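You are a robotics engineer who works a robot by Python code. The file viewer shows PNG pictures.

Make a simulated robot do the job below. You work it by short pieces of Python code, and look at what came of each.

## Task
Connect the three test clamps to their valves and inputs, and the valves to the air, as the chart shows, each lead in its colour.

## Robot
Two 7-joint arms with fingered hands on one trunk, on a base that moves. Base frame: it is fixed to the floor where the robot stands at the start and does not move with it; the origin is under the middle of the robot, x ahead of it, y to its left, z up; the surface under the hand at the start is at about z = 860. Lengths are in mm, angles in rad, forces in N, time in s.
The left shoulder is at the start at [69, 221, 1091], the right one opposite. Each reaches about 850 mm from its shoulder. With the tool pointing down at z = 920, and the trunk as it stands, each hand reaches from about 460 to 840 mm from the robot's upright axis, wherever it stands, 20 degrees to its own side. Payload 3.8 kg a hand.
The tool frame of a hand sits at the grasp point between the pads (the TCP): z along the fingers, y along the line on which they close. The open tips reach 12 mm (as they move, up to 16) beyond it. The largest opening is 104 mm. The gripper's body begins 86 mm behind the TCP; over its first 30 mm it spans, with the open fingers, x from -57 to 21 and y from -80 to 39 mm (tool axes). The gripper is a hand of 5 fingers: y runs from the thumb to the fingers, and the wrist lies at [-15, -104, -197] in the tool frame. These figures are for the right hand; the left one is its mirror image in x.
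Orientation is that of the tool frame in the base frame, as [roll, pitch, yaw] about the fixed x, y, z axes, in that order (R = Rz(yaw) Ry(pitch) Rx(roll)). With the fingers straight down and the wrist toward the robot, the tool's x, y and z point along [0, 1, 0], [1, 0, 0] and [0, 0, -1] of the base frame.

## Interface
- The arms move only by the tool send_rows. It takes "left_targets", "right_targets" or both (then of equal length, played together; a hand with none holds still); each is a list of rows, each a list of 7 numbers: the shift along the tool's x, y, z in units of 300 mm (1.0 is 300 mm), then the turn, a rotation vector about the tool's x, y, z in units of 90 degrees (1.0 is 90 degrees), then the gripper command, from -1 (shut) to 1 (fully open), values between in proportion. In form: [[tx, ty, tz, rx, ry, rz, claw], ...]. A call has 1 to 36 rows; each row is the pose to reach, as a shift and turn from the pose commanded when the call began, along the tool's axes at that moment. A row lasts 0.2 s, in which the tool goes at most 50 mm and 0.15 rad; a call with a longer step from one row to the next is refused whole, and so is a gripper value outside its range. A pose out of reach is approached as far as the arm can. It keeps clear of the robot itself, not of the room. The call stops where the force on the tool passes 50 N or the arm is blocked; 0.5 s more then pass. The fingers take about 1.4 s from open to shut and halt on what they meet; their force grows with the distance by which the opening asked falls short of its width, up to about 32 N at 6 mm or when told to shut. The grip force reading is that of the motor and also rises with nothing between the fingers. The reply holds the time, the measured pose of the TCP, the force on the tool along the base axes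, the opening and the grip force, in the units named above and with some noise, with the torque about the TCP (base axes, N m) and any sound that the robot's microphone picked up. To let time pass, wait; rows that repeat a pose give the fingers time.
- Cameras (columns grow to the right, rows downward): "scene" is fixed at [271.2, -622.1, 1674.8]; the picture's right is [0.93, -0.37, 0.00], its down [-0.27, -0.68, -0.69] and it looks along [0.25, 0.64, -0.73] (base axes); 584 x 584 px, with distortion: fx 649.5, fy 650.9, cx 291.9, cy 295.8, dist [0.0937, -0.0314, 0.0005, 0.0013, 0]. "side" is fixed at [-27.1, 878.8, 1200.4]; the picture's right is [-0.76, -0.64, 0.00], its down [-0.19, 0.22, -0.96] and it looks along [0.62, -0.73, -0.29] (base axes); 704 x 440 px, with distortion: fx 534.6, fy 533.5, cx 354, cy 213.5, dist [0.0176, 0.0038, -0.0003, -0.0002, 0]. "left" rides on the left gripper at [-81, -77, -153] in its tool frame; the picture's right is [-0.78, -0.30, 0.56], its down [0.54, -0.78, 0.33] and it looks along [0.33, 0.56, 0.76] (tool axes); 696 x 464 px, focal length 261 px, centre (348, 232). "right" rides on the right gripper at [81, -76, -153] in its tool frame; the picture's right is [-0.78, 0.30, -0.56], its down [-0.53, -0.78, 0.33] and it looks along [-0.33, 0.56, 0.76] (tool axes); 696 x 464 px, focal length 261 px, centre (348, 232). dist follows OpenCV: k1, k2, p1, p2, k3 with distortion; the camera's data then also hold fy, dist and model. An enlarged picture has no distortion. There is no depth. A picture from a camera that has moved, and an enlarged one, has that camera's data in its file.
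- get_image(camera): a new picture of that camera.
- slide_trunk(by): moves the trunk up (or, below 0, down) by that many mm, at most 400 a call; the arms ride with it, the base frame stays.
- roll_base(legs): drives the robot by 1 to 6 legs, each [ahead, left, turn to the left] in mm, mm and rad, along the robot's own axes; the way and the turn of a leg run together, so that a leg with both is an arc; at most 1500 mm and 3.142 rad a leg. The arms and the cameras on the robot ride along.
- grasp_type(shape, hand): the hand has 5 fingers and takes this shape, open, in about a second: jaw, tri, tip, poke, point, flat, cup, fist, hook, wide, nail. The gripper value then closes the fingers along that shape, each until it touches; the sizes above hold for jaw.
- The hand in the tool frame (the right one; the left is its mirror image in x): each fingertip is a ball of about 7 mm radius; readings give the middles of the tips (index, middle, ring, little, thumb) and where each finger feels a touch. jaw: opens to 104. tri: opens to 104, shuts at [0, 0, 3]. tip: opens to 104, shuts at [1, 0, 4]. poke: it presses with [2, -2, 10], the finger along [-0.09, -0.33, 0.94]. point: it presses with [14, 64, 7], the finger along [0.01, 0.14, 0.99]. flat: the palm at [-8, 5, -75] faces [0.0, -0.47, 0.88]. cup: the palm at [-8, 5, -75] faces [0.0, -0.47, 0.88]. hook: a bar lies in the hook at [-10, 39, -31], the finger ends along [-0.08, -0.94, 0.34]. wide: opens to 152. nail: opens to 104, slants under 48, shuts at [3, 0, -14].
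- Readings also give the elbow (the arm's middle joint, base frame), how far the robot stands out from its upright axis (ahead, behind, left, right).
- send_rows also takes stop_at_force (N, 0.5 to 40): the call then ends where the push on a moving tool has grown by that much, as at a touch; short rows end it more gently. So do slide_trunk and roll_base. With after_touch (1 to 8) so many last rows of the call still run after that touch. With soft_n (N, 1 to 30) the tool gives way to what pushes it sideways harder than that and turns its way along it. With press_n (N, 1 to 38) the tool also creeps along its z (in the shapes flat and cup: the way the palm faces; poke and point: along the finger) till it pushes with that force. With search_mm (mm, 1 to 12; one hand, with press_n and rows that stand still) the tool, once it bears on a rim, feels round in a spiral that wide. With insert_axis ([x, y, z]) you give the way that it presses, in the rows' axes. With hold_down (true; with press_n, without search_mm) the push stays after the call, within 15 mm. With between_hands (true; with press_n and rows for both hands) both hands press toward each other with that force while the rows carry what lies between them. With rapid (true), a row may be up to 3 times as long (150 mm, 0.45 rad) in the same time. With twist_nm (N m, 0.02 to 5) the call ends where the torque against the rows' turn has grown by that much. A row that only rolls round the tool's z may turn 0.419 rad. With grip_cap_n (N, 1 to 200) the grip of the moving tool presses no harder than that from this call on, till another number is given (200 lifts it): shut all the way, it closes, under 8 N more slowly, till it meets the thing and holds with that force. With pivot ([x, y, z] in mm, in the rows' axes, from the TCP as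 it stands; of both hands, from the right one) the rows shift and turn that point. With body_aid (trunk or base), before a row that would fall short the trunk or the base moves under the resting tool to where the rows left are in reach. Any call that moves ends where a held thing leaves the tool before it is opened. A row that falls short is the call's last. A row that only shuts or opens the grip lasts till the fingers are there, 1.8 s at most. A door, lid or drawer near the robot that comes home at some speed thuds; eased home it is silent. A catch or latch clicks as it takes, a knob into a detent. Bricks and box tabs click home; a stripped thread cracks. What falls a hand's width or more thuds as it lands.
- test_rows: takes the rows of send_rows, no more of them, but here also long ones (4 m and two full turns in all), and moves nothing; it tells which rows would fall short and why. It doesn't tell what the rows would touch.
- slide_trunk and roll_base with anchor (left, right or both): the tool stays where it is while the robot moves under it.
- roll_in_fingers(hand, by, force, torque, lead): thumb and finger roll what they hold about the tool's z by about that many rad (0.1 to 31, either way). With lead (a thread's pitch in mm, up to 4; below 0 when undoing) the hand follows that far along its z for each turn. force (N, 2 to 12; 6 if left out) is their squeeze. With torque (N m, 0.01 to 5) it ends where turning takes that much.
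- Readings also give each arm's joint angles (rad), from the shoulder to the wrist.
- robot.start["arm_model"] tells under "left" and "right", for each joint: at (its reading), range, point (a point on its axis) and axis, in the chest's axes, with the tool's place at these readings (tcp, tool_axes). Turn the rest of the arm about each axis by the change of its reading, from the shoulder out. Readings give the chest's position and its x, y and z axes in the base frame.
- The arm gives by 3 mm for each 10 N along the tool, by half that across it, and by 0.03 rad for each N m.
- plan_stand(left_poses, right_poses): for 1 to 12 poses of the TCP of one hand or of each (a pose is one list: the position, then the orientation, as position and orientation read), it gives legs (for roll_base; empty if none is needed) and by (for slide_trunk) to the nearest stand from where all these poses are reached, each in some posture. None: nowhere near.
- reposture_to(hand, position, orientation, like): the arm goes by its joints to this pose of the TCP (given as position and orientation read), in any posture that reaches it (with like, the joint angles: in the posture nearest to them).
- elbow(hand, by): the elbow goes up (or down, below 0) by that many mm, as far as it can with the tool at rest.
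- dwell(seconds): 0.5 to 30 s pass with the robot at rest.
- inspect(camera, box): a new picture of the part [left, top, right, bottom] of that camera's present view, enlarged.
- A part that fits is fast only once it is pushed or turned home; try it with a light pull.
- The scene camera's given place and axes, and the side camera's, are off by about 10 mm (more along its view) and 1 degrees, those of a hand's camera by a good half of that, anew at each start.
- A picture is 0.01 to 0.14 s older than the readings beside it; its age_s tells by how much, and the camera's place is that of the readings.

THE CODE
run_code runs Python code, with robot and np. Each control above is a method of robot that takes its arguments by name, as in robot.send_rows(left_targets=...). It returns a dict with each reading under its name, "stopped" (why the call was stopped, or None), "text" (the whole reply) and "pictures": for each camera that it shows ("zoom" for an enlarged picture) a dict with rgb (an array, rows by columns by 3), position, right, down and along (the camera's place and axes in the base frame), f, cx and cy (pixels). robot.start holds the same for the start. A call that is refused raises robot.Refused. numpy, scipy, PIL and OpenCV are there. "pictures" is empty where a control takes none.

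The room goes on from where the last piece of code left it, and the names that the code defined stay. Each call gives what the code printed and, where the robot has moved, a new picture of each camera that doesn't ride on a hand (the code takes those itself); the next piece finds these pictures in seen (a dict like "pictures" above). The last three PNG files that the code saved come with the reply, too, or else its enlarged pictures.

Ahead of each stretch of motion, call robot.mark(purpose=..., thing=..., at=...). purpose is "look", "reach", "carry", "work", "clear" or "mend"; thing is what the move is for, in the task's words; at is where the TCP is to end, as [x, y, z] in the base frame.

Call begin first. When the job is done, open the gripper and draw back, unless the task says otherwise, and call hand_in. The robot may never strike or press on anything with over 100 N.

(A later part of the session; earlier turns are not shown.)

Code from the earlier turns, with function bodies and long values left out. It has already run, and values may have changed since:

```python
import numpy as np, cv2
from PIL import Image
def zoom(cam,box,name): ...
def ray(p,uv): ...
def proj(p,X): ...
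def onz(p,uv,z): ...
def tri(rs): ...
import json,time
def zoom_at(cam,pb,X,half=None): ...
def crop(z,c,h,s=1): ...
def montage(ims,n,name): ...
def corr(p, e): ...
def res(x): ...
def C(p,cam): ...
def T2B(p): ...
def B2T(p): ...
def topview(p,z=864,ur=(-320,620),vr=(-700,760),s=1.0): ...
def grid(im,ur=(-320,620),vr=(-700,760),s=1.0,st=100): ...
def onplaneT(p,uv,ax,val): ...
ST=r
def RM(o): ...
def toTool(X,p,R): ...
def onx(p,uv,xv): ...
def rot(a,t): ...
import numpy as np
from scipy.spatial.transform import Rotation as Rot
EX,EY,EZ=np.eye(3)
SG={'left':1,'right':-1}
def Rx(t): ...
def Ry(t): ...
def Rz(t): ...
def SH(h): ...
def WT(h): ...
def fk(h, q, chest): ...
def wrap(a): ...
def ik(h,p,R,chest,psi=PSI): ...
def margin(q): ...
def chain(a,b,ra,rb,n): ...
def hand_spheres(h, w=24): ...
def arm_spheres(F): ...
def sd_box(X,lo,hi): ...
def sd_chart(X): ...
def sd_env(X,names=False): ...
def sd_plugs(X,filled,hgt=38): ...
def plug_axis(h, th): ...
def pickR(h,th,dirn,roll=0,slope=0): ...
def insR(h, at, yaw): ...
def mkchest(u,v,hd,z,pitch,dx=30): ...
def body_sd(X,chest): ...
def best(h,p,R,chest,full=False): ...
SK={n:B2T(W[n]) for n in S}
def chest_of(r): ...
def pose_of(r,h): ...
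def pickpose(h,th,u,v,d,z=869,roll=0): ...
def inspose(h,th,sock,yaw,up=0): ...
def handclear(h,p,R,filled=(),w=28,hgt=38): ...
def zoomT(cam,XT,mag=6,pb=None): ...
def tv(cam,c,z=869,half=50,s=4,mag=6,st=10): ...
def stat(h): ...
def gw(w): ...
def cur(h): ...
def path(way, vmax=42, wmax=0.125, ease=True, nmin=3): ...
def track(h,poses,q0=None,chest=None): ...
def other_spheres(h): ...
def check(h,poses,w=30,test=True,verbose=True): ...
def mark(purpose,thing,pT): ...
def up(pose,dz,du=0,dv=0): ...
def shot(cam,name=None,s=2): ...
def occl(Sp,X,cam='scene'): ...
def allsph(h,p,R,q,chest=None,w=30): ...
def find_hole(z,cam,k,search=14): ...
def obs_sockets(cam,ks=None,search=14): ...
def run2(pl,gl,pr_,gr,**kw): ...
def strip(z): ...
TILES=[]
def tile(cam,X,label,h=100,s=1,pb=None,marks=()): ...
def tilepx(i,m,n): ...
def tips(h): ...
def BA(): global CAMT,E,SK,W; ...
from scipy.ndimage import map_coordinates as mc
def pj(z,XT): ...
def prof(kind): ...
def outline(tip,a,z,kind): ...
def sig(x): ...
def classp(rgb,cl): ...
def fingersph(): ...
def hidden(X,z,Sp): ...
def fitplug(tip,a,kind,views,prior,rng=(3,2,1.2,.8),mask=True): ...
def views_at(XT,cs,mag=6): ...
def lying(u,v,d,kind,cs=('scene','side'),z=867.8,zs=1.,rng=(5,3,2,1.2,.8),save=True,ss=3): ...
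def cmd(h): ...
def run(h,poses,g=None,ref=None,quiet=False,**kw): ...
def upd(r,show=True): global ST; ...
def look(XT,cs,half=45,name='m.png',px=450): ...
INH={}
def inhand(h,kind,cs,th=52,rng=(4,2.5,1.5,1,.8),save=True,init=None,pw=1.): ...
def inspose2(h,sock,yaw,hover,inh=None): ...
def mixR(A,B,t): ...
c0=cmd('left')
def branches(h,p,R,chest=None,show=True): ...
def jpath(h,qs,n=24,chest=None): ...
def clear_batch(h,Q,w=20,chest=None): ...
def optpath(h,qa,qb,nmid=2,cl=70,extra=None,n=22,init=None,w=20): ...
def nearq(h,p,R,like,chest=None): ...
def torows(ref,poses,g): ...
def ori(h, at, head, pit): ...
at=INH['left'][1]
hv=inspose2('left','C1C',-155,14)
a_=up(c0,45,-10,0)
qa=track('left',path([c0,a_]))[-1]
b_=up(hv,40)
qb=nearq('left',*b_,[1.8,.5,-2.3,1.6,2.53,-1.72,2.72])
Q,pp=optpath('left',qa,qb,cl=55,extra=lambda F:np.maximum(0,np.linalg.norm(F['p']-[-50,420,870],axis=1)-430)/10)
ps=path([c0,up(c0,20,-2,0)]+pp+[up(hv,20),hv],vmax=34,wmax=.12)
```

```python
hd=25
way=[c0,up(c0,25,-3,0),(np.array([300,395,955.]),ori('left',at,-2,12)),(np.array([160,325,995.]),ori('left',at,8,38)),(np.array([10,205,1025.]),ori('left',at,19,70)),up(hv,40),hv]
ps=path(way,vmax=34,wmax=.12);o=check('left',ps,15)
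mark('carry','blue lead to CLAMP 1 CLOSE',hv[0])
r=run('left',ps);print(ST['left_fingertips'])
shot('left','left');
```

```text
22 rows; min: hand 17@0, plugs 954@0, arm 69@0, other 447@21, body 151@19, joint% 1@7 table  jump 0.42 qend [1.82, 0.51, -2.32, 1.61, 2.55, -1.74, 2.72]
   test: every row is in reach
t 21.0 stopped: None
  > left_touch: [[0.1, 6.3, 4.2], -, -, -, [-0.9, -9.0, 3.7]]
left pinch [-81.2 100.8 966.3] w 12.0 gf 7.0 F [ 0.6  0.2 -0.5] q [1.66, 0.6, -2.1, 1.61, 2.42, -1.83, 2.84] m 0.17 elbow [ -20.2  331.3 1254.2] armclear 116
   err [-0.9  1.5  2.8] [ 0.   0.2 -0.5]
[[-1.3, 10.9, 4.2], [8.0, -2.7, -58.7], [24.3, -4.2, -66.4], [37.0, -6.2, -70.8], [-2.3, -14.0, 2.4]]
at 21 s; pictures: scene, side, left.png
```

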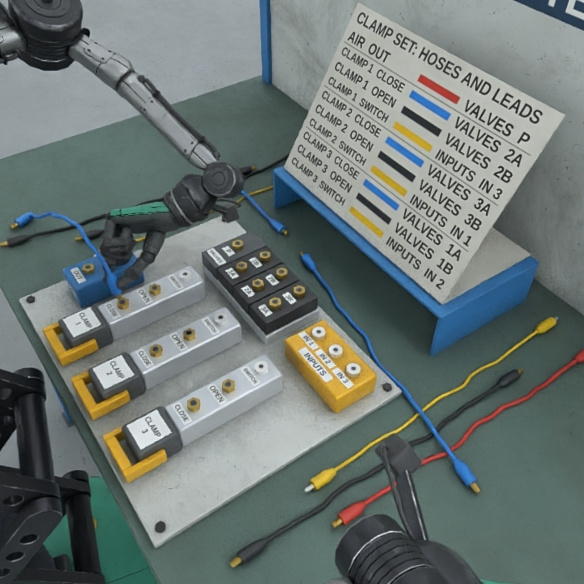

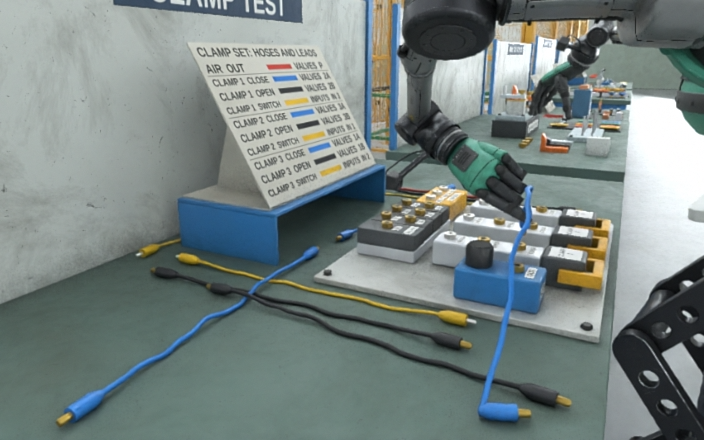

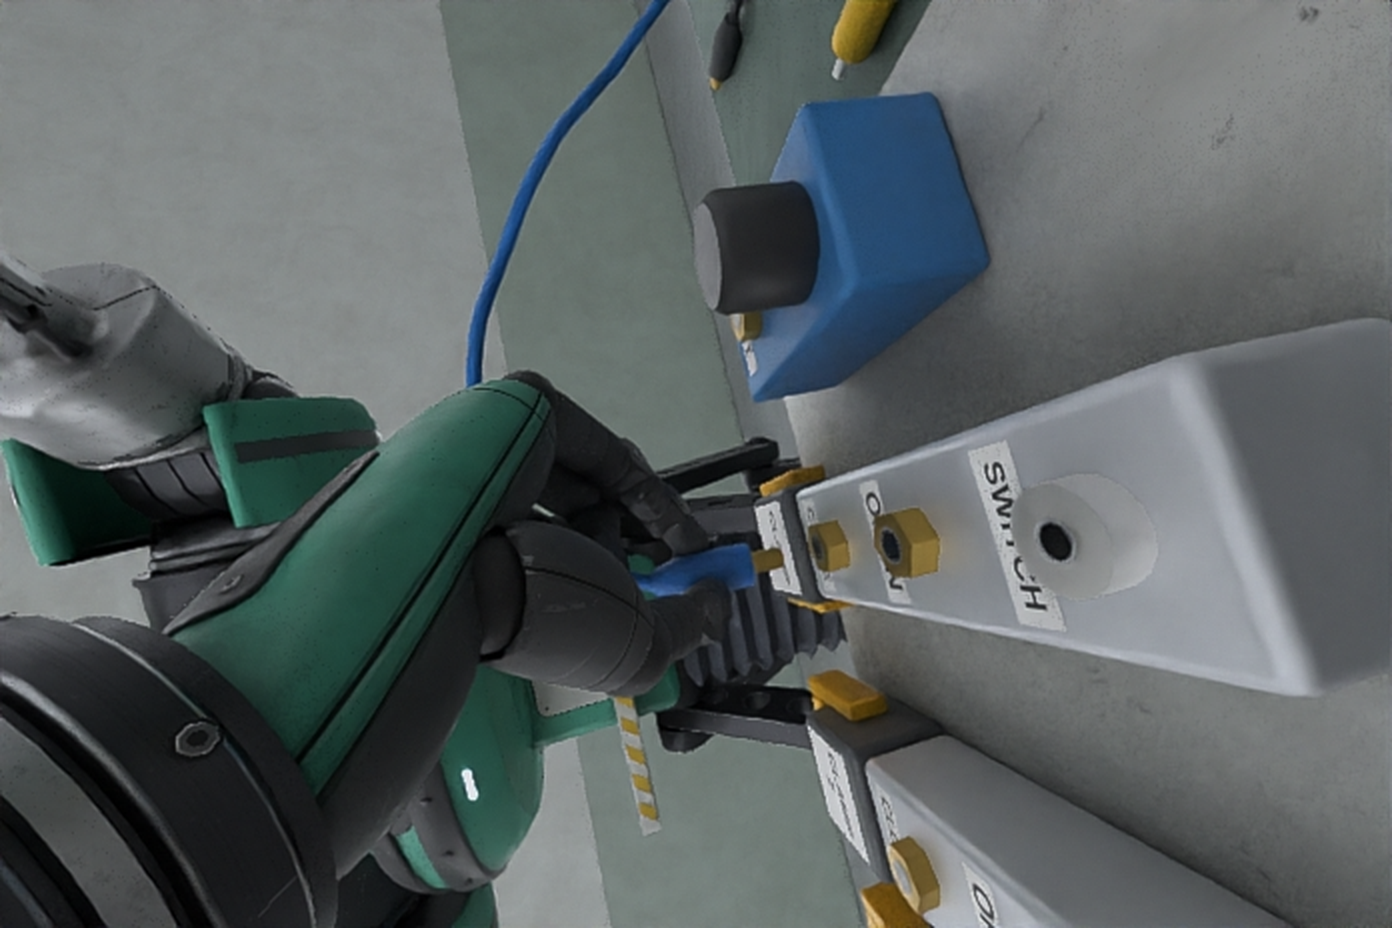

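```python
obs_sockets('left',search=30);BA()
t,b,tl=inhand('left','blue',('scene','side','left'),save=False)
print('socket',SK['C1C'],'tip-socket',t-SK['C1C'])
def markimg(XT,cs,pts,half=30,px=340):
    V=views_at(XT,cs);o=[]
    for z in V:
        sc_=z['f']/((T2B(XT)-z['position'])@z['along']);c=pj(z,XT)[0];s=px/2/half/sc_;im=cv2.resize(crop(z,c,half*sc_,s),(px,px));im=(255*(im/255.)**.75).astype(np.uint8).copy()
        for X in pts:
            u=((pj(z,X)[0]-c)*s+px/2)*16;cv2.circle(im,(int(u[0]),int(u[1])),24,(255,0,255),-1,cv2.LINE_AA,4)
        o.append(im)
    return o
montage(tl+markimg(SK['C1C']+[0,0,8],('scene','side','left'),[SK['C1C'],t]),3,'m.png')
Image.fromarray(zoomT('side',[-110,430,880],4)['rgb']).save('z1.png');Image.fromarray(zoomT('scene',[-90,260,930],3)['rgb']).save('z2.png')
```

```text
left [('C1C', [0.2, 2.0]), ('C1O', [-2.2, 4.0]), ('C1S', [-16.0, 5.2])]
rms 0.49 {'cl': 919.7, 'in': 917.7, 'v': 925.7, 'bolt': 875.1, 'out': 923.8, 'pl': 867.6}
scene [8.  7.5 2.8] [0.44, -0.67, -0.73]
side [ 3.5  0.4 -4.3] [0.03, -0.3, -0.36]
left [-0.6 -3.2 -1.7] [-0.57, 0.4, 0.14]
right [ 8.1  3.9 -1.7] [0.2, 0.1, 0.69]
shift {'C1C': [-1.0, -0.3, -0.3], 'C3C': [-1.1, -0.7, -0.3], '2A': [-0.7, -0.5, -0.2], 'IN3': [-0.7, -0.9, -0.2], 'bA_f': [-0.0, 0.0, -0.2]}
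sd [0.7 0.6 0.6]
in hand: tip [-24.9 -11.   20.3] theta 48.6 skew -9.9 pinch from tip 29.8 off-axis 4.6 -2.1 edges [5, 0, 30] sd [0.6 0.1 0.2 0.6 0.5] 
   world tip [-75.4  92.9 936. ] tilt from down [-0.7 -8.6]
socket [-78.4  96.2 919.7] tip-socket [ 3.1 -3.3 16.3]
at 22 s; pictures: m.png, z1.png, z2.png
```

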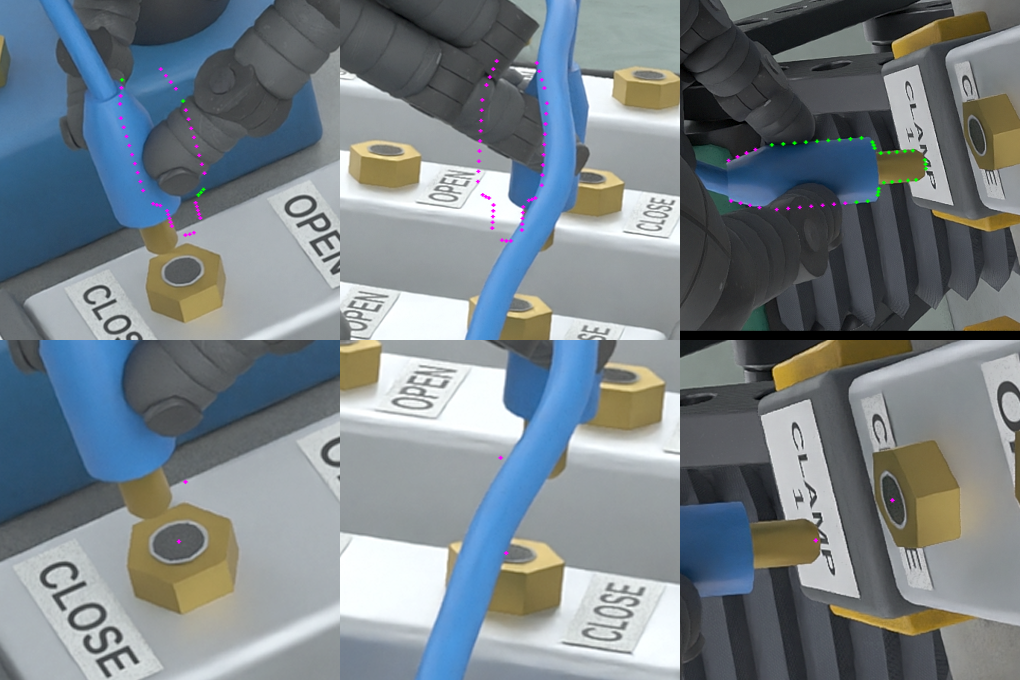

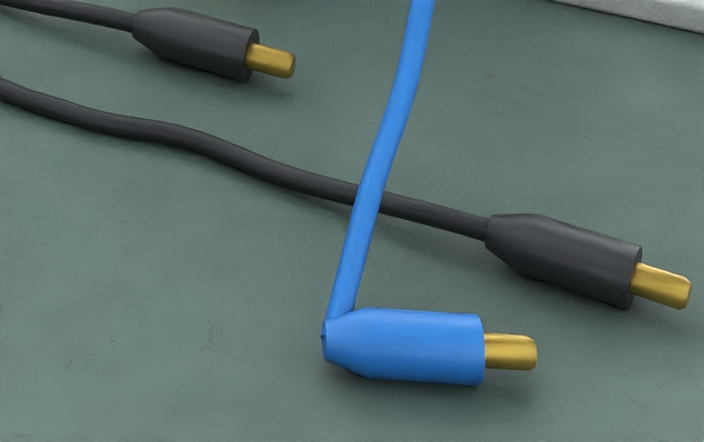

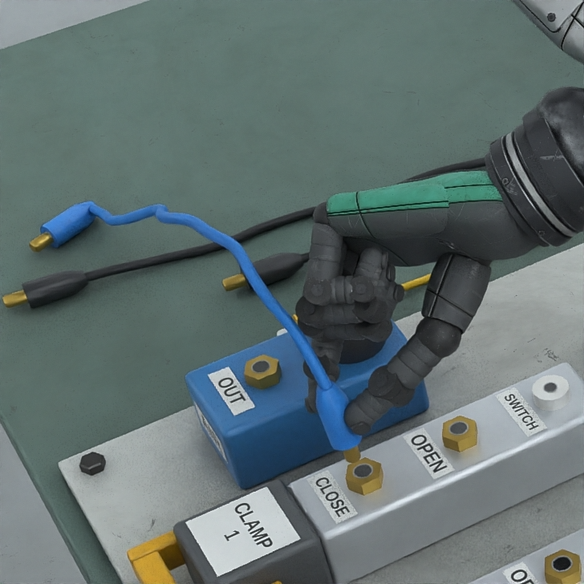

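```python
def score_pose(t,b,kind,views,ims,Sp):
    tot=0
    for z,im in zip(views,ims):
        X,N,L=outline(t,b,z,kind);ok=~hidden(X,z,Sp);pin=(L==0)|(L==4);v=0
        for sg in(-1,1):
            U=pj(z,X+sg*N*1.1);col=np.stack([mc(im[...,i],[U[:,1],U[:,0]],order=1) for i in range(3)],-1)
            v=v-sg*np.where(pin,classp(col,'silver' if kind=='yellow' else 'brass'),classp(col,kind))
        tot+=(v*ok*np.where(pin,1.5,1)).sum()
    return tot
def coarse(t,b,kind,views,pen,sd=(4,4,4),sa=7,n=500,it=5):
    ims=[cv2.GaussianBlur(z['rgb'].astype('f4'),(0,0),1.5) for z in views];Sp=fingersph();rs=np.random.RandomState(0)
    e1=np.cross(b,[.3,.5,.8]);e1/=np.linalg.norm(e1);e2=np.cross(b,e1)
    def un(x):
        c=b+e1*x[3]+e2*x[4];c/=np.linalg.norm(c);return t-b*25+x[:3]+c*25,c
    mu=np.zeros(5);cov=np.diag(np.r_[sd,np.radians([sa,sa])]**2);bs=(-1e9,mu)
    for k in range(it):
        xs=np.r_[[bs[1]],rs.multivariate_normal(mu,cov,n)];sc_=np.array([score_pose(*un(x),kind,views,ims,Sp)-.5*(pen(*un(x))**2).sum()*.5 for x in xs])
        i=np.argsort(-sc_)[:n//12];bs=(sc_[i[0]],xs[i[0]]);mu=xs[i].mean(0);cov=np.cov(xs[i].T)*1.3+np.diag(np.r_[[.1]*3,[1e-4]*2])
    return un(bs[1])
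def inhand(h,kind,cs,th=52,rng=(1.5,1,.8,.8),save=True,init=None,pw=1.,sa=7):
    p,R=cur(h);f=np.array(ST[h+'_fingertips']);mid=(f[0]+f[4])/2;cl=f[0]-f[4];cl/=np.linalg.norm(cl)
    if init is not None:t0,a0=init
    elif INH.get(h) is not None:t0,a0=INH[h]
    else:
        a0=plug_axis(h,np.radians(th));a0=a0-cl*(a0@cl);a0/=np.linalg.norm(a0);t0=mid+a0*30
    V=views_at(p+R@(t0-a0*15),cs);mw=p+R@mid;cw=R@cl
    def prior(t,b):
        d=mw-t;al=-(d@b);d=d+b*al;return np.r_[d@cw/(1.*pw),d@np.cross(b,cw)/(2*pw),(b@cw)/np.radians(6*pw),np.cross(b,R@a0)/np.radians(15),(al-30)/5]
    t,b=coarse(p+R@t0,R@a0,kind,V,prior,(2.5,2.5,2.5),sa,300,4)
    t,b,tl,n,sd=fitplug(t,b,kind,V,prior,rng)
    INH[h]=((t-p)@R,b@R);d=mw-t;al=-(d@b);d=d+b*al
    print('in hand: tip',INH[h][0],'theta %.1f skew %.1f'%(np.degrees(np.arctan2(INH[h][1][0]*-SG[h],INH[h][1][2])),np.degrees(np.arcsin(INH[h][1][1]))),'pinch from tip %.1f off-axis %.1f %.1f'%(al,d@cw,d@np.cross(b,cw)),'edges',n,'sd',sd,'\n   world tip',t,'lean',np.degrees(b[:2]))
    if save:montage(tl,len(tl),'m.png')
    return t,b,tl
INH['left']=None;t0=time.time()
t,b,tl=inhand('left','blue',('scene','side','left'),save=False);print(time.time()-t0)
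print('tip-socket',t-SK['C1C'])
montage(tl,3,'m.png')
```

```text
in hand: tip [-22.7  -9.   27. ] theta 52.2 skew -12.4 pinch from tip 31.9 off-axis 0.0 5.8 edges [22, 22, 28] sd [0.1 0.2 0.1 0.3 0.3] 
   world tip [-82.3  91.9 933.9] lean [ 3.6 -9.2]
26.755850553512573
tip-socket [-3.9 -4.3 14.2]
at 22 s; pictures: m.png
```

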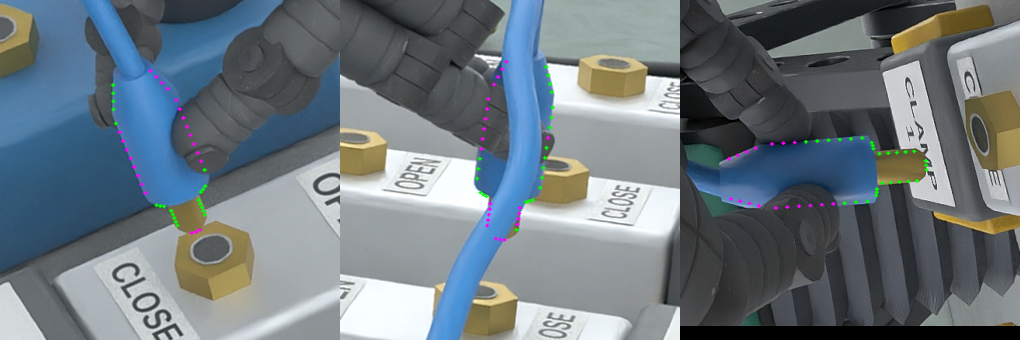

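```python
TILES.clear();ti,tt_=tips('left');m=(ti+tt_)/2
ims=[tile(c,m,c,100 if c!='left' else 230,2.5 if c!='left' else 250/230,marks=[(ti,7),(tt_,7),(T2B(t-b*30),.3)]) for c in('scene','side','left')]
montage([(255*(cv2.resize(i,(500,500))/255.)**.6).astype(np.uint8) for i in ims],3,'m.png')
F=fk('left',np.array(ST['left_joint angles']),chest_of(ST));print(F['p']-cur('left')[0])
for i in range(3):
    r=robot.get_image(camera='left');print(r['pictures']['left']['position'],r['pictures']['left']['along'].round(4).tolist(),r['text'][:200])
```

```text
[-0.5 -0.7 -0.2]
[456.8 179.3 990.7] [-0.9817, -0.0922, -0.167] taken
[456.8 179.3 990.7] [-0.9817, -0.0922, -0.167] taken
[456.8 179.3 990.7] [-0.9817, -0.0922, -0.167] taken
at 22 s; pictures: m.png
```

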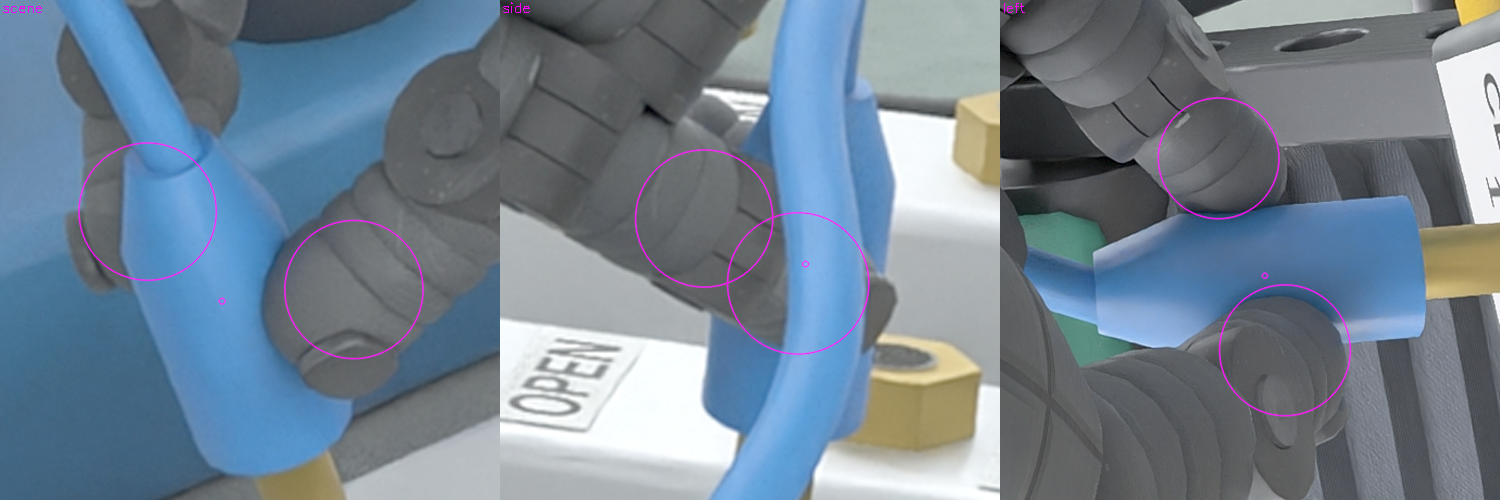

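```python
def align(h,sock,t,b,hover):
    # pose to command so that the measured pin (t,b) stands upright over the socket
    p,R=cur(h);ax=np.cross(b,-EZ);dR=Rot.from_rotvec(ax/np.linalg.norm(ax)*np.arcsin(np.linalg.norm(ax))).as_matrix()
    return SK[sock]+[0,0,hover]-dR@(t-p),dR@R
tg=align('left','C1C',t,b,3.5)
print(handclear('left',tg[0]-[0,0,17],tg[1]))
ps=path([cur('left'),tg],vmax=6,wmax=.06);check('left',ps,15)
r=run('left',ps,ref=cur('left'))
def inhand2(h,kind,cs,**k):
    p,R=cur(h);t0,a0=INH[h];V=views_at(p+R@(t0-a0*15),cs);tw=p+R@t0;aw=R@a0
    t,b,tl,n,sd=fitplug(tw,aw,kind,V,lambda t,b:np.r_[(t-tw)/3,np.cross(b,aw)/np.radians(6)],k.get('rng',(2.5,1.5,1,.8)))
    INH[h]=((t-p)@R,b@R);print('tip',t,'moved in hand',t-tw,'lean',np.degrees(b[:2]),'edges',n,'sd',sd);return t,b,tl
t,b,tl=inhand2('left','blue',('scene','side','left'));print('tip-socket',t-SK['C1C'])
montage(tl+markimg(SK['C1C']+[0,0,8],('scene','side','left'),[SK['C1C'],t]),3,'m.png')
```

```text
(np.float64(16.802115575688276), np.float64(954.0))
5 rows; min: hand 34@4, plugs 954@0, arm 90@4, other 438@4, body 153@0, joint% 14@4 valves  jump 0.07 qend [1.73, 0.4, -2.32, 1.45, 2.59, -1.86, 2.79]
   test: every row is in reach
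t 23.4 stopped: None
  > left_touch: [[0.5, 6.9, 4.7], -, -, -, [0.9, -8.6, 3.6]]
left pinch [-74.   99.5 956.1] w 10.5 gf 7.3 F [ 0.6  0.1 -0.3] q [1.61, 0.49, -2.13, 1.46, 2.47, -1.93, 2.9] m 0.08 elbow [ -10.9  302.4 1238. ] armclear 88
   err [ 1.3 -0.3 -0.4] [-0.  -0.4  0.4]
tip [-78.5  95.2 924. ] moved in hand [-1.6 -0.6  1.2] lean [-0.2 -1.4] edges [19, 29, 28] sd [0.1 0.1 0.2 0.2 0.3]
tip-socket [-0.1 -1.   4.3]
at 24 s; pictures: scene, side, m.png
```

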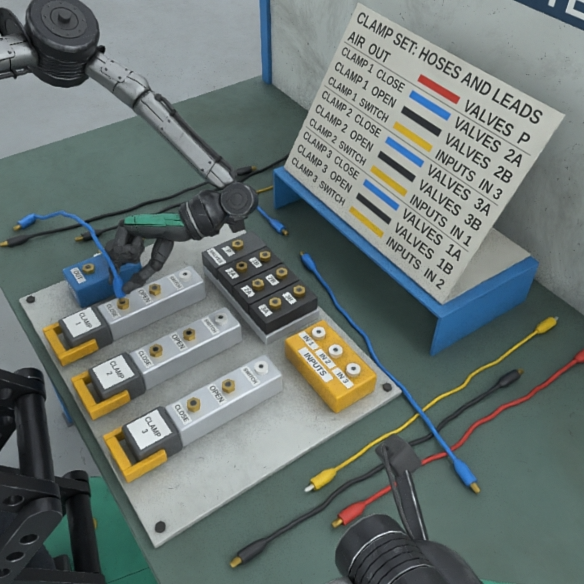

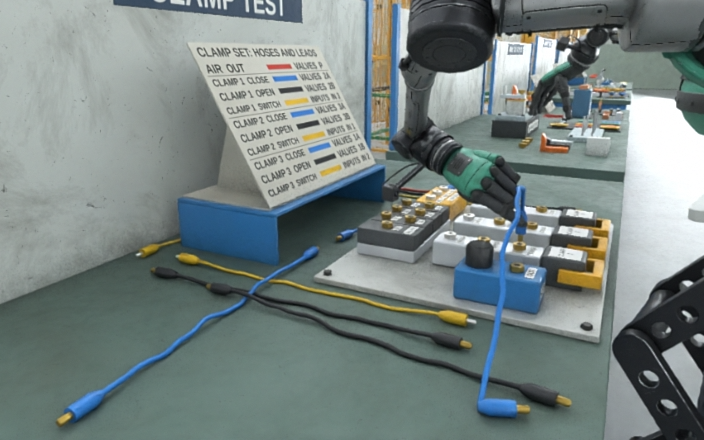

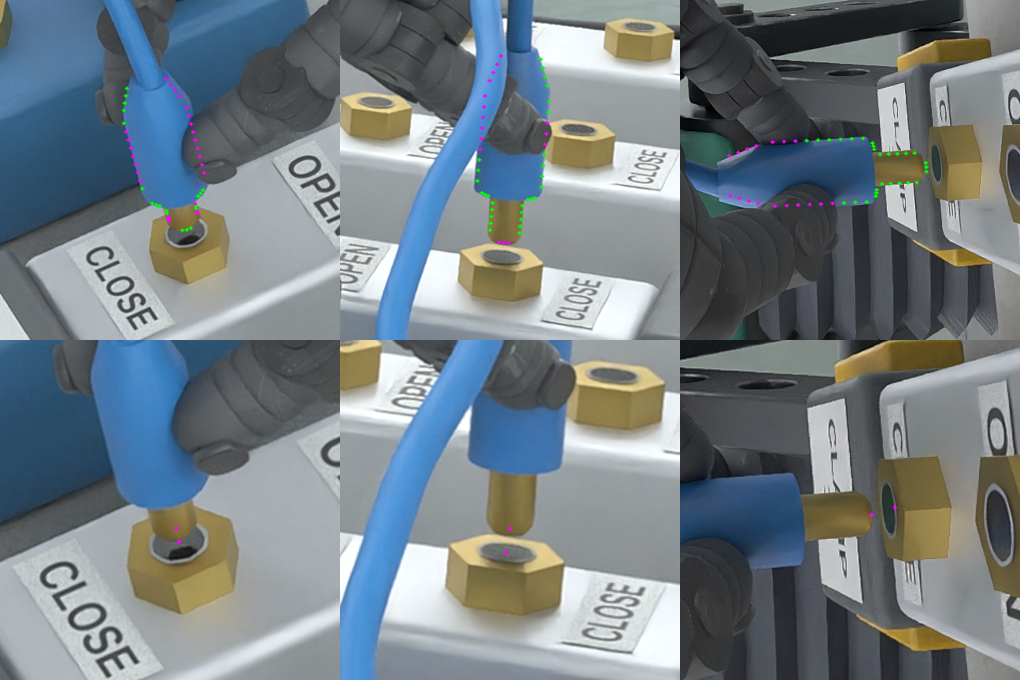

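```python
c0=cmd('left');mark('work','blue lead into CLAMP 1 CLOSE',c0[0]-[0,0,17])
ps=[(c0[0]+[0,.8,-d],c0[1]) for d in(2,4,6,8,10,12,14,16,18,20)]
r=run('left',ps,stop_at_force=5);print(ST['left_fingertips'])
t,b,tl=inhand2('left','blue',('scene','side','left'));print('tip-socket',t-SK['C1C'])
montage(tl,3,'m.png')
```

```text
t 25.6 stopped: stopped in row 8 (left hand): the force on the tool changed by as much as was asked; the commanded pose now lies on the row's line, as far along as the tool got
  > left_touch: [[0.2, 6.4, 3.5], -, -, -, [0.6, -7.7, 3.5]]
left pinch [-73.7  99.9 944.6] w 10.4 gf 14.3 F [-0.1 -0.1 -2. ] q [1.59, 0.48, -2.14, 1.44, 2.45, -1.92, 2.89] m 0.09 elbow [ -11.8  296.2 1231.1] armclear 77
   err [ 1.6 -0.7  8.1] [-0.  -0.4  0.1]
[[-0.7, 10.5, 4.1], [8.0, -2.7, -58.7], [24.3, -4.2, -66.4], [36.6, -6.0, -70.8], [1.6, -12.6, 2.4]]
tip [-78.7  96.2 913. ] moved in hand [-0.6  0.5  0.4] lean [-0.1 -0.5] edges [21, 23, 20] sd [0.1 0.2 0.1 0.3 0.4]
tip-socket [-0.3 -0.  -6.7]
at 26 s; pictures: scene, side, m.png
```

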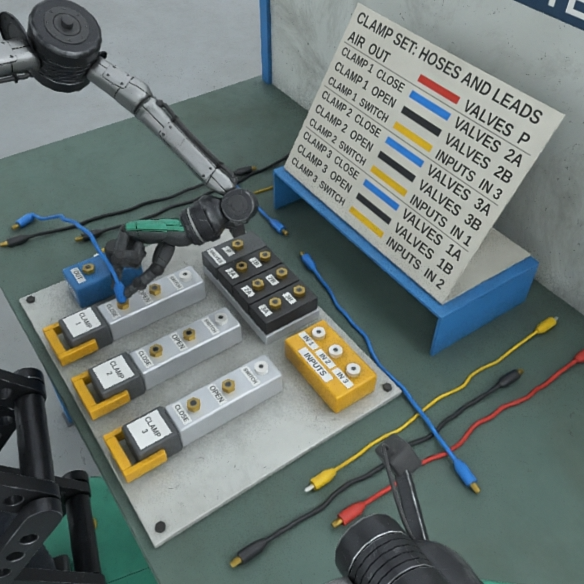

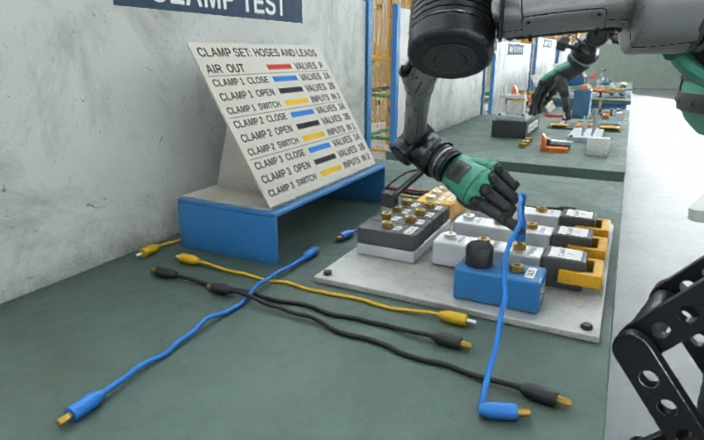

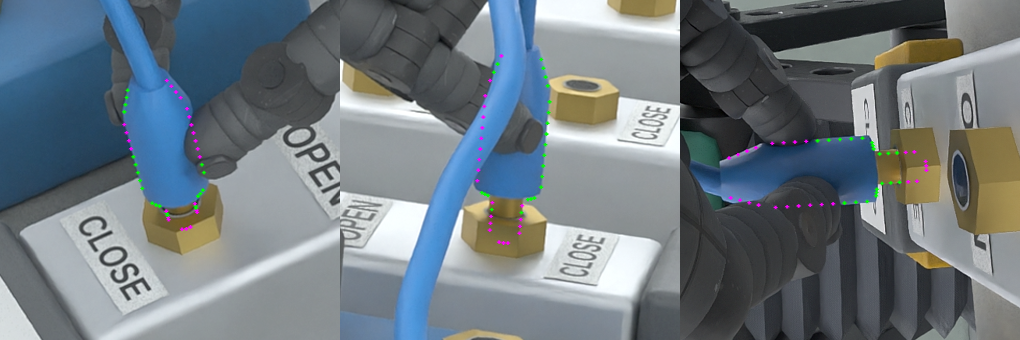

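```python
c0=cur('left')
ps=[(c0[0]+[0,0,-d],c0[1]) for d in(2,4,6,8,10,12,14,15)]
r=run('left',ps,ref=c0,stop_at_force=18);print(ST['left_fingertips'])
t,b,tl=inhand2('left','blue',('scene','side','left'),rng=(4,2.5,1.5,1,.8));print('tip-socket',t-SK['C1C'])
montage(tl,3,'m.png')
```

```text
t 27.6 stopped: None
  > left_touch: [[1.9, 5.6, 7.1], -, -, -, [2.7, -4.9, 6.2]]
left pinch [-70.8 101.5 932.1] w 9.5 gf 5.0 F [7.7 3.3 6.2] q [1.57, 0.47, -2.14, 1.4, 2.43, -1.92, 2.87] m 0.09 elbow [ -11.8  293.  1222.8] armclear 67
   err [2.9 1.6 2.5] [-0.   0.   0.1]
[[-0.9, 6.7, 3.5], [9.1, -4.0, -53.2], [25.5, -6.3, -60.2], [36.4, -7.4, -65.5], [-0.1, -7.6, 0.9]]
tip [-76.8  97.7 902.1] moved in hand [-1.  -0.1  1.7] lean [  3.  -26.1] edges [22, 0, 4] sd [0.2 0.5 0.4 0.8 1.2]
tip-socket [  1.6   1.4 -17.6]
at 28 s; pictures: scene, side, m.png
```

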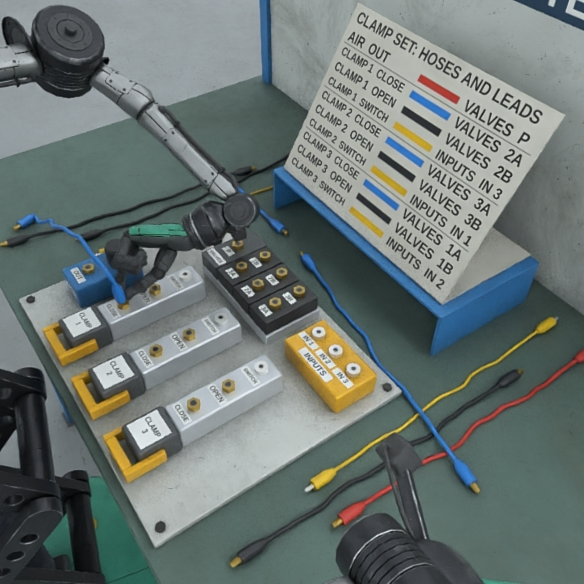

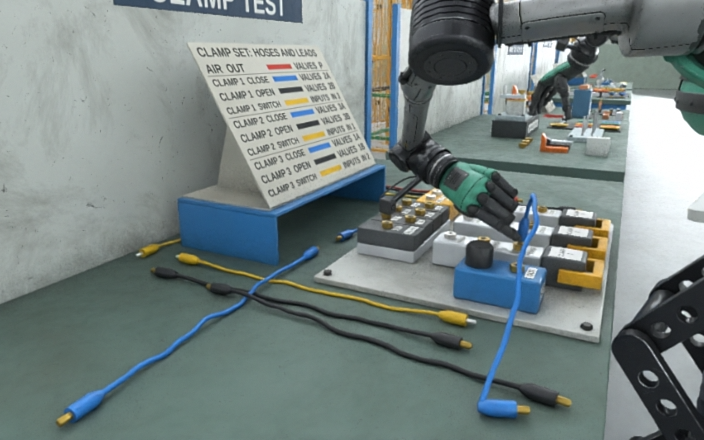

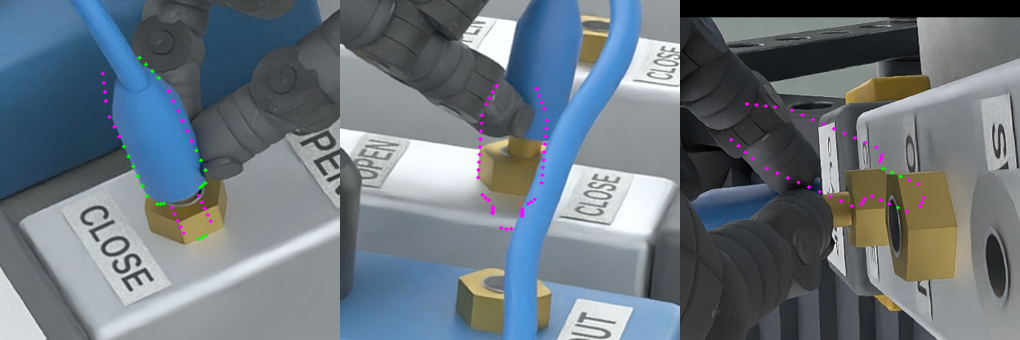

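```python
c0=cmd('left');mark('mend','blue lead in CLAMP 1 CLOSE',c0[0]+[2,1,12])
ps=[(c0[0]+d,c0[1]) for d in([2.5,1.2,1.5],[4,2,4],[3.5,1.8,8],[2,1,11],[1,.5,12])]
r=run('left',ps,g=[gw(8),gw(16),gw(24),gw(28),gw(28)]);print(ST['left_fingertips'])
def seated(sock,kind,cs,depth=13,rng=(3,2,1.2,.8),lean=(0,0)):
    b0=np.r_[np.radians(lean),-1];b0/=np.linalg.norm(b0);t0=SK[sock]+b0*depth;V=views_at(t0-b0*28,cs)
    t,b,tl,n,sd=fitplug(t0,b0,kind,V,lambda t,b:np.r_[(t+b*(SK[sock][2]-t[2])/b[2]-SK[sock])[:2]/.7,(t[2]-t0[2])/5,np.cross(b,b0)/np.radians(8)],rng)
    print(sock,'depth %.1f'%(SK[sock][2]-t[2]),'lean',np.degrees(b[:2]),'edges',n,'sd',sd);return t,b,tl
t,b,tl=seated('C1C','blue',('scene','side','left'),8)
montage(tl+markimg(SK['C1C']+[0,0,15],('scene','side','left'),[SK['C1C']]),3,'m.png')
```

```text
t 29.1 stopped: None
left pinch [-75.  101.7 941.9] w 31.0 gf 0.0 F [ 1.  -0.6  0.3] q [1.58, 0.48, -2.13, 1.43, 2.44, -1.92, 2.89] m 0.09 elbow [ -12.2  293.4 1229.4] armclear 75
   err [-2.3  1.3  0.3] [-0.1  0.1  0.1]
[[0.0, 22.5, 4.2], [8.9, -3.5, -48.4], [25.2, -7.2, -55.9], [36.3, -8.5, -62.7], [-0.3, -23.3, 1.7]]
C1C depth 6.3 lean [ 4.6 -3. ] edges [25, 15, 26] sd [0.1 0.1 0.2 0.3 0.3]
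at 29 s; pictures: scene, side, m.png
```

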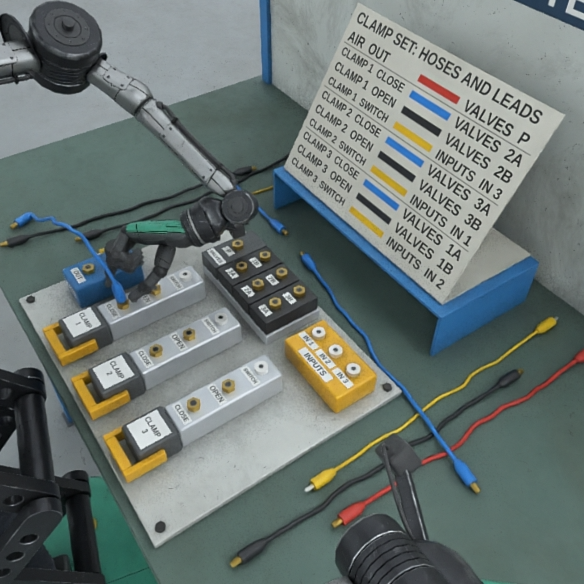

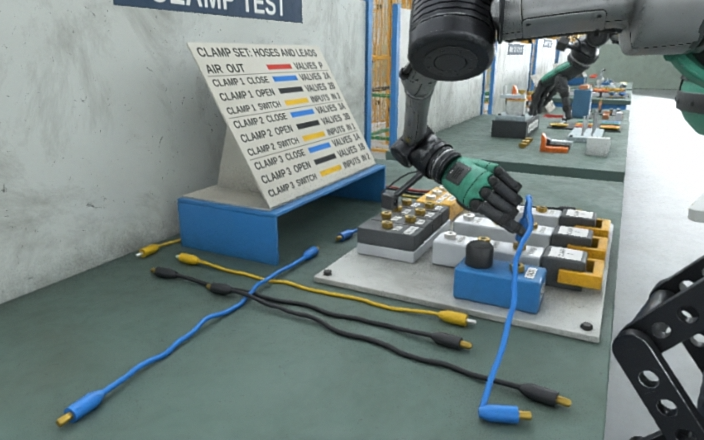

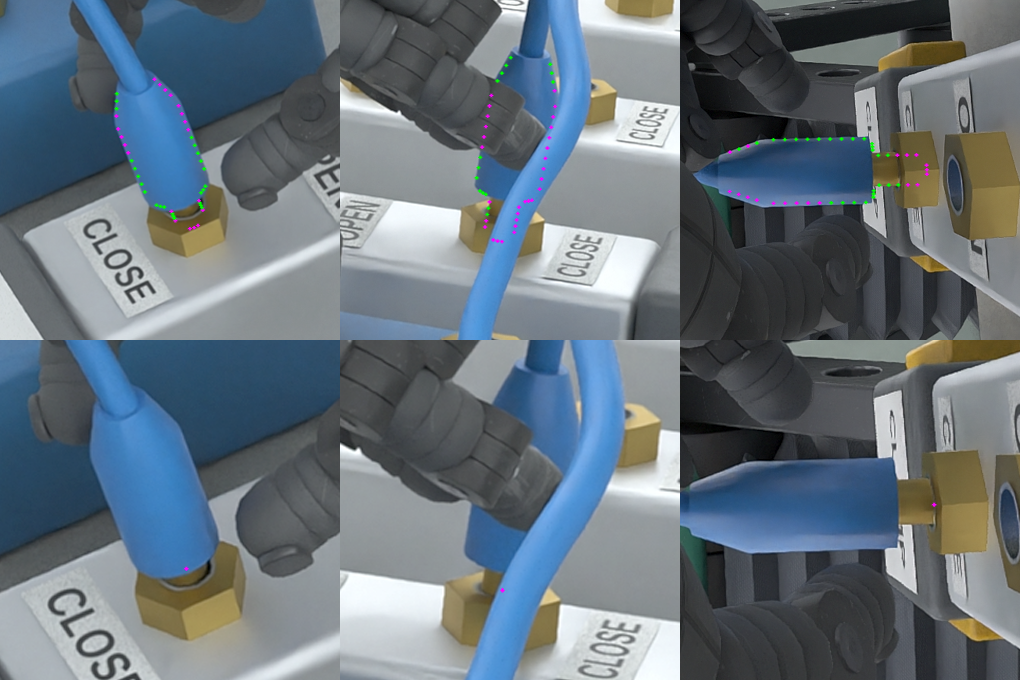

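```python
import re
def touch(h):
    t=ST.get(h+'_touch');return t
def offaxis(h,r,a=None):
    m=re.search(h+r'_touch: \[(.*)\]',r['text'])
    if not m:print('   no touch');return None
    pts=[np.array(eval(x)) for x in re.findall(r'\[[^\[\]]*\]',m.group(1))];f=np.array(ST[h+'_fingertips'])
    if len(pts)<2:print('   one touch');return None
    a=INH[h][1] if a is None else a;cl=f[0]-f[4];n=np.cross(cl,a);n/=np.linalg.norm(n);n*=np.sign(n[2]);o=[]
    for c,t in((f[0],pts[0]),(f[4],pts[-1])):
        d=t-c;o.append(np.degrees(np.arcsin(d@n/np.linalg.norm(d))))
    print('   contact angles (+ outward)',np.round(o),'tips',f[0],f[4],'gap %.1f'%np.linalg.norm(cl));return o
INH['left']=(np.array([-23,-7,24.]),np.array([-.772,-.2,.6]))
p,R=cur('left');tg=(p+[-4.2,-3.8,3.5],R)
ps=path([cur('left'),tg],vmax=4)
r=run('left',ps+[tg]*4,g=[gw(28)]*(len(ps)-1)+[gw(22)]+[-1]*4,ref=cur('left'),grip_cap_n=25);offaxis('left',r)
t,b,tl=seated('C1C','blue',('scene','side','left'),6.5);montage(tl,3,'m.png')
```

```text
t 32.1 stopped: None
  > left_mean force: [0.43, 0.9, 0.49]
  > left_touch: [[-0.6, 6.9, 2.5], -, -, -, [0.2, -8.8, 2.8]]
  > right_mean force: [0.02, -0.25, -0.01]
left pinch [-77.4  98.1 945.7] w 13.7 gf 25.5 F [-0.5  1.3  0.8] q [1.59, 0.48, -2.13, 1.45, 2.45, -1.92, 2.9] m 0.09 elbow [ -12.6  297.9 1231.1] armclear 78
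   err [1.8 0.2 0.3] [0. 0. 0.]
   contact angles (+ outward) [ 2. 11.] tips [-1.5 10.7  3. ] [  0.  -13.6   1.8] gap 24.4
C1C depth 6.9 lean [2.9 1.2] edges [18, 14, 23] sd [0.1 0.2 0.2 0.3 0.4]
at 32 s; pictures: scene, side, m.png
```

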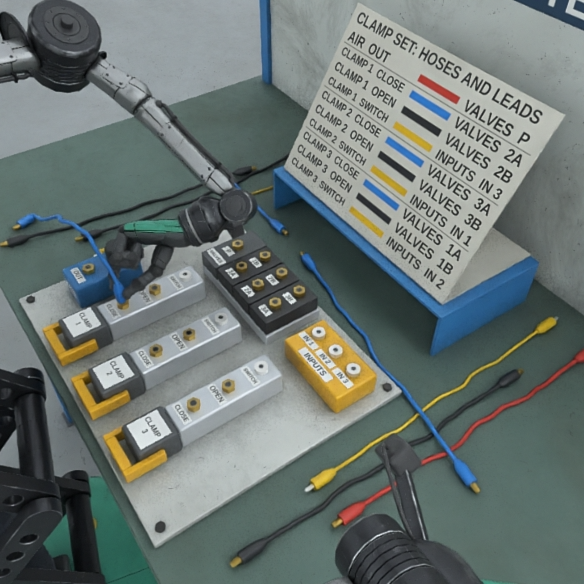

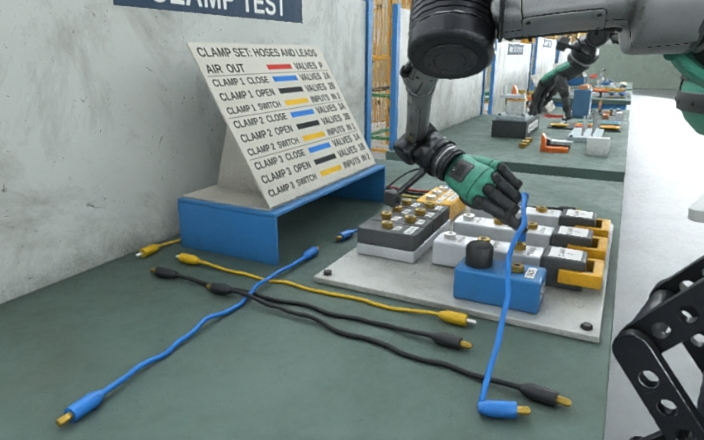

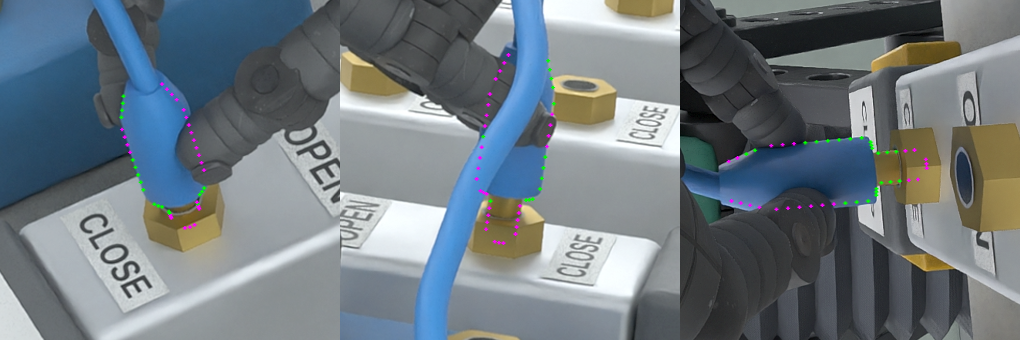

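```python
c0=cmd('left');mark('work','blue lead into CLAMP 1 CLOSE',c0[0]-[0,0,7])
ps=[(c0[0]+[d*.09,d*.04,-d],c0[1]) for d in(2,4,6,8,10,12,14)]
r=run('left',ps,stop_at_force=16);offaxis('left',r)
t,b,tl=seated('C1C','blue',('scene','side','left'),10,rng=(4,3,2,1.2,.8));montage(tl,3,'m.png')
```

```text
t 33.9 stopped: None
  > left_touch: [[0.0, 7.6, 3.4], -, -, -, [3.0, -6.8, 1.4]]
  > heard: snap
left pinch [-76.3  98.8 935.9] w 13.8 gf 24.6 F [ 2.7  2.3 11.6] q [1.56, 0.47, -2.13, 1.42, 2.44, -1.92, 2.88] m 0.09 elbow [ -13.2  294.7 1225.1] armclear 68
   err [1.6 0.4 4.5] [-0.   0.2 -0.1]
   contact angles (+ outward) [10.  5.] tips [-1.1 11.3  3.3] [  2.9 -11.7   1.1] gap 23.4
C1C depth 12.9 lean [ 1. -4.] edges [21, 19, 16] sd [0.1 0.2 0.2 0.4 0.6]
at 34 s; pictures: scene, side, m.png
```

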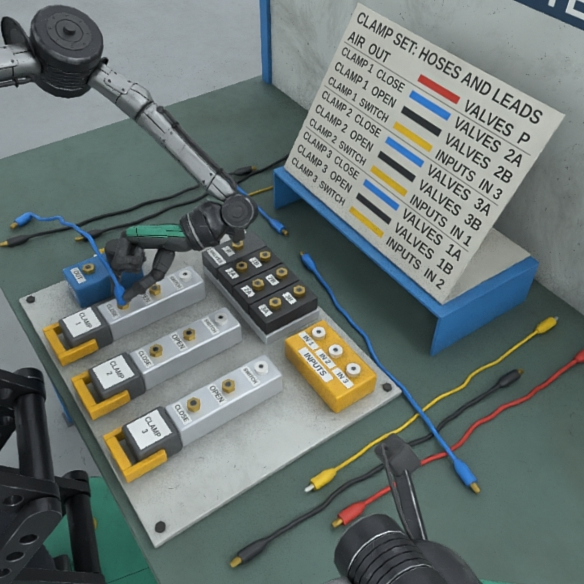

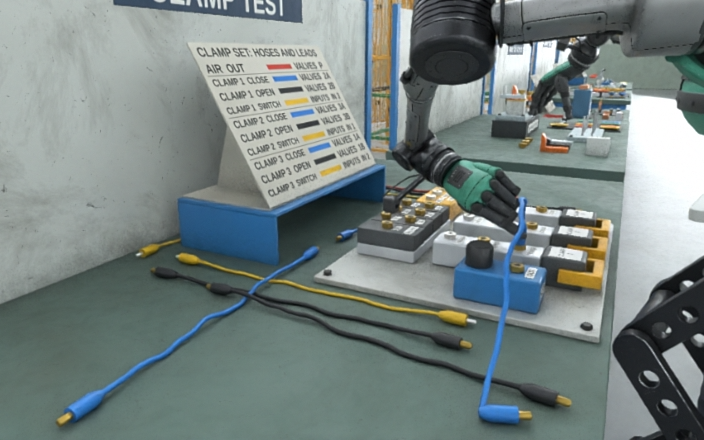

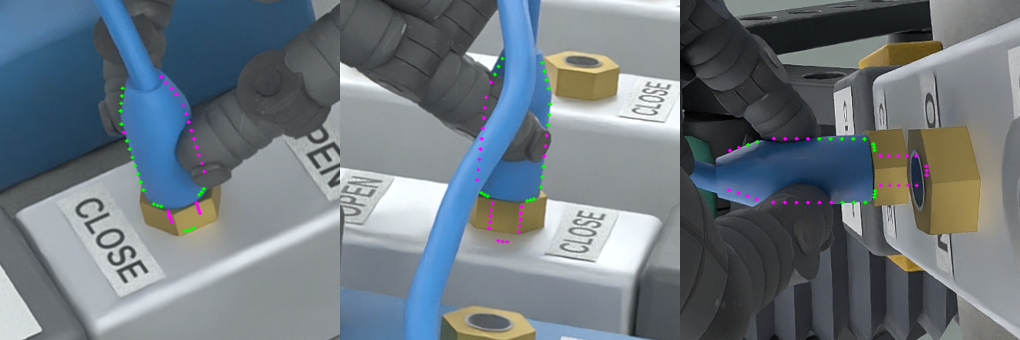

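```python
c0=cmd('left');p,R=cur('left')
ps=[(c0[0]+[-.3*d/4,-.2*d/4,d],c0[1]) for d in(4,7,9.5,11)]
r=run('left',ps,stop_at_force=15);offaxis('left',r)
t,b,tl=seated('C1C','blue',('scene','side','left'),13);montage(tl,3,'m.png')
o=lying(-125,455,175,'blue',('scene','side'),save=False)
montage([tv(cam,(-125,450)) for cam in('scene','side')]+[cv2.resize(x,(400,400)) for x in o[1]],4,'z1.png')
```

```text
t 35.3 stopped: None
  > left_touch: [[-0.9, 6.5, 3.1], -, -, -, [-0.7, -9.5, 2.8]]
left pinch [-78.   96.2 940. ] w 13.2 gf 24.5 F [-0.2  0.5 -4.4] q [1.58, 0.48, -2.12, 1.44, 2.44, -1.91, 2.9] m 0.10 elbow [ -13.1  299.6 1228.8] armclear 73
   err [ 0.7 -1.6 -2.4] [ 0.  -0.1  0.1]
   contact angles (+ outward) [17. 15.] tips [-2.5 10.   2.9] [ -0.9 -12.5   2. ] gap 22.6
C1C depth 12.5 lean [ 0.6 -3.1] edges [21, 18, 14] sd [0.1 0.2 0.2 0.5 0.7]
plug pinch u,v,dir,z,slope [-124.8  443.4 -177.   869.4   13.6] edges [9, 40] sd [0.1 0.3 0.2 0.4 0.6]
at 36 s; pictures: scene, side, m.png, z1.png
```

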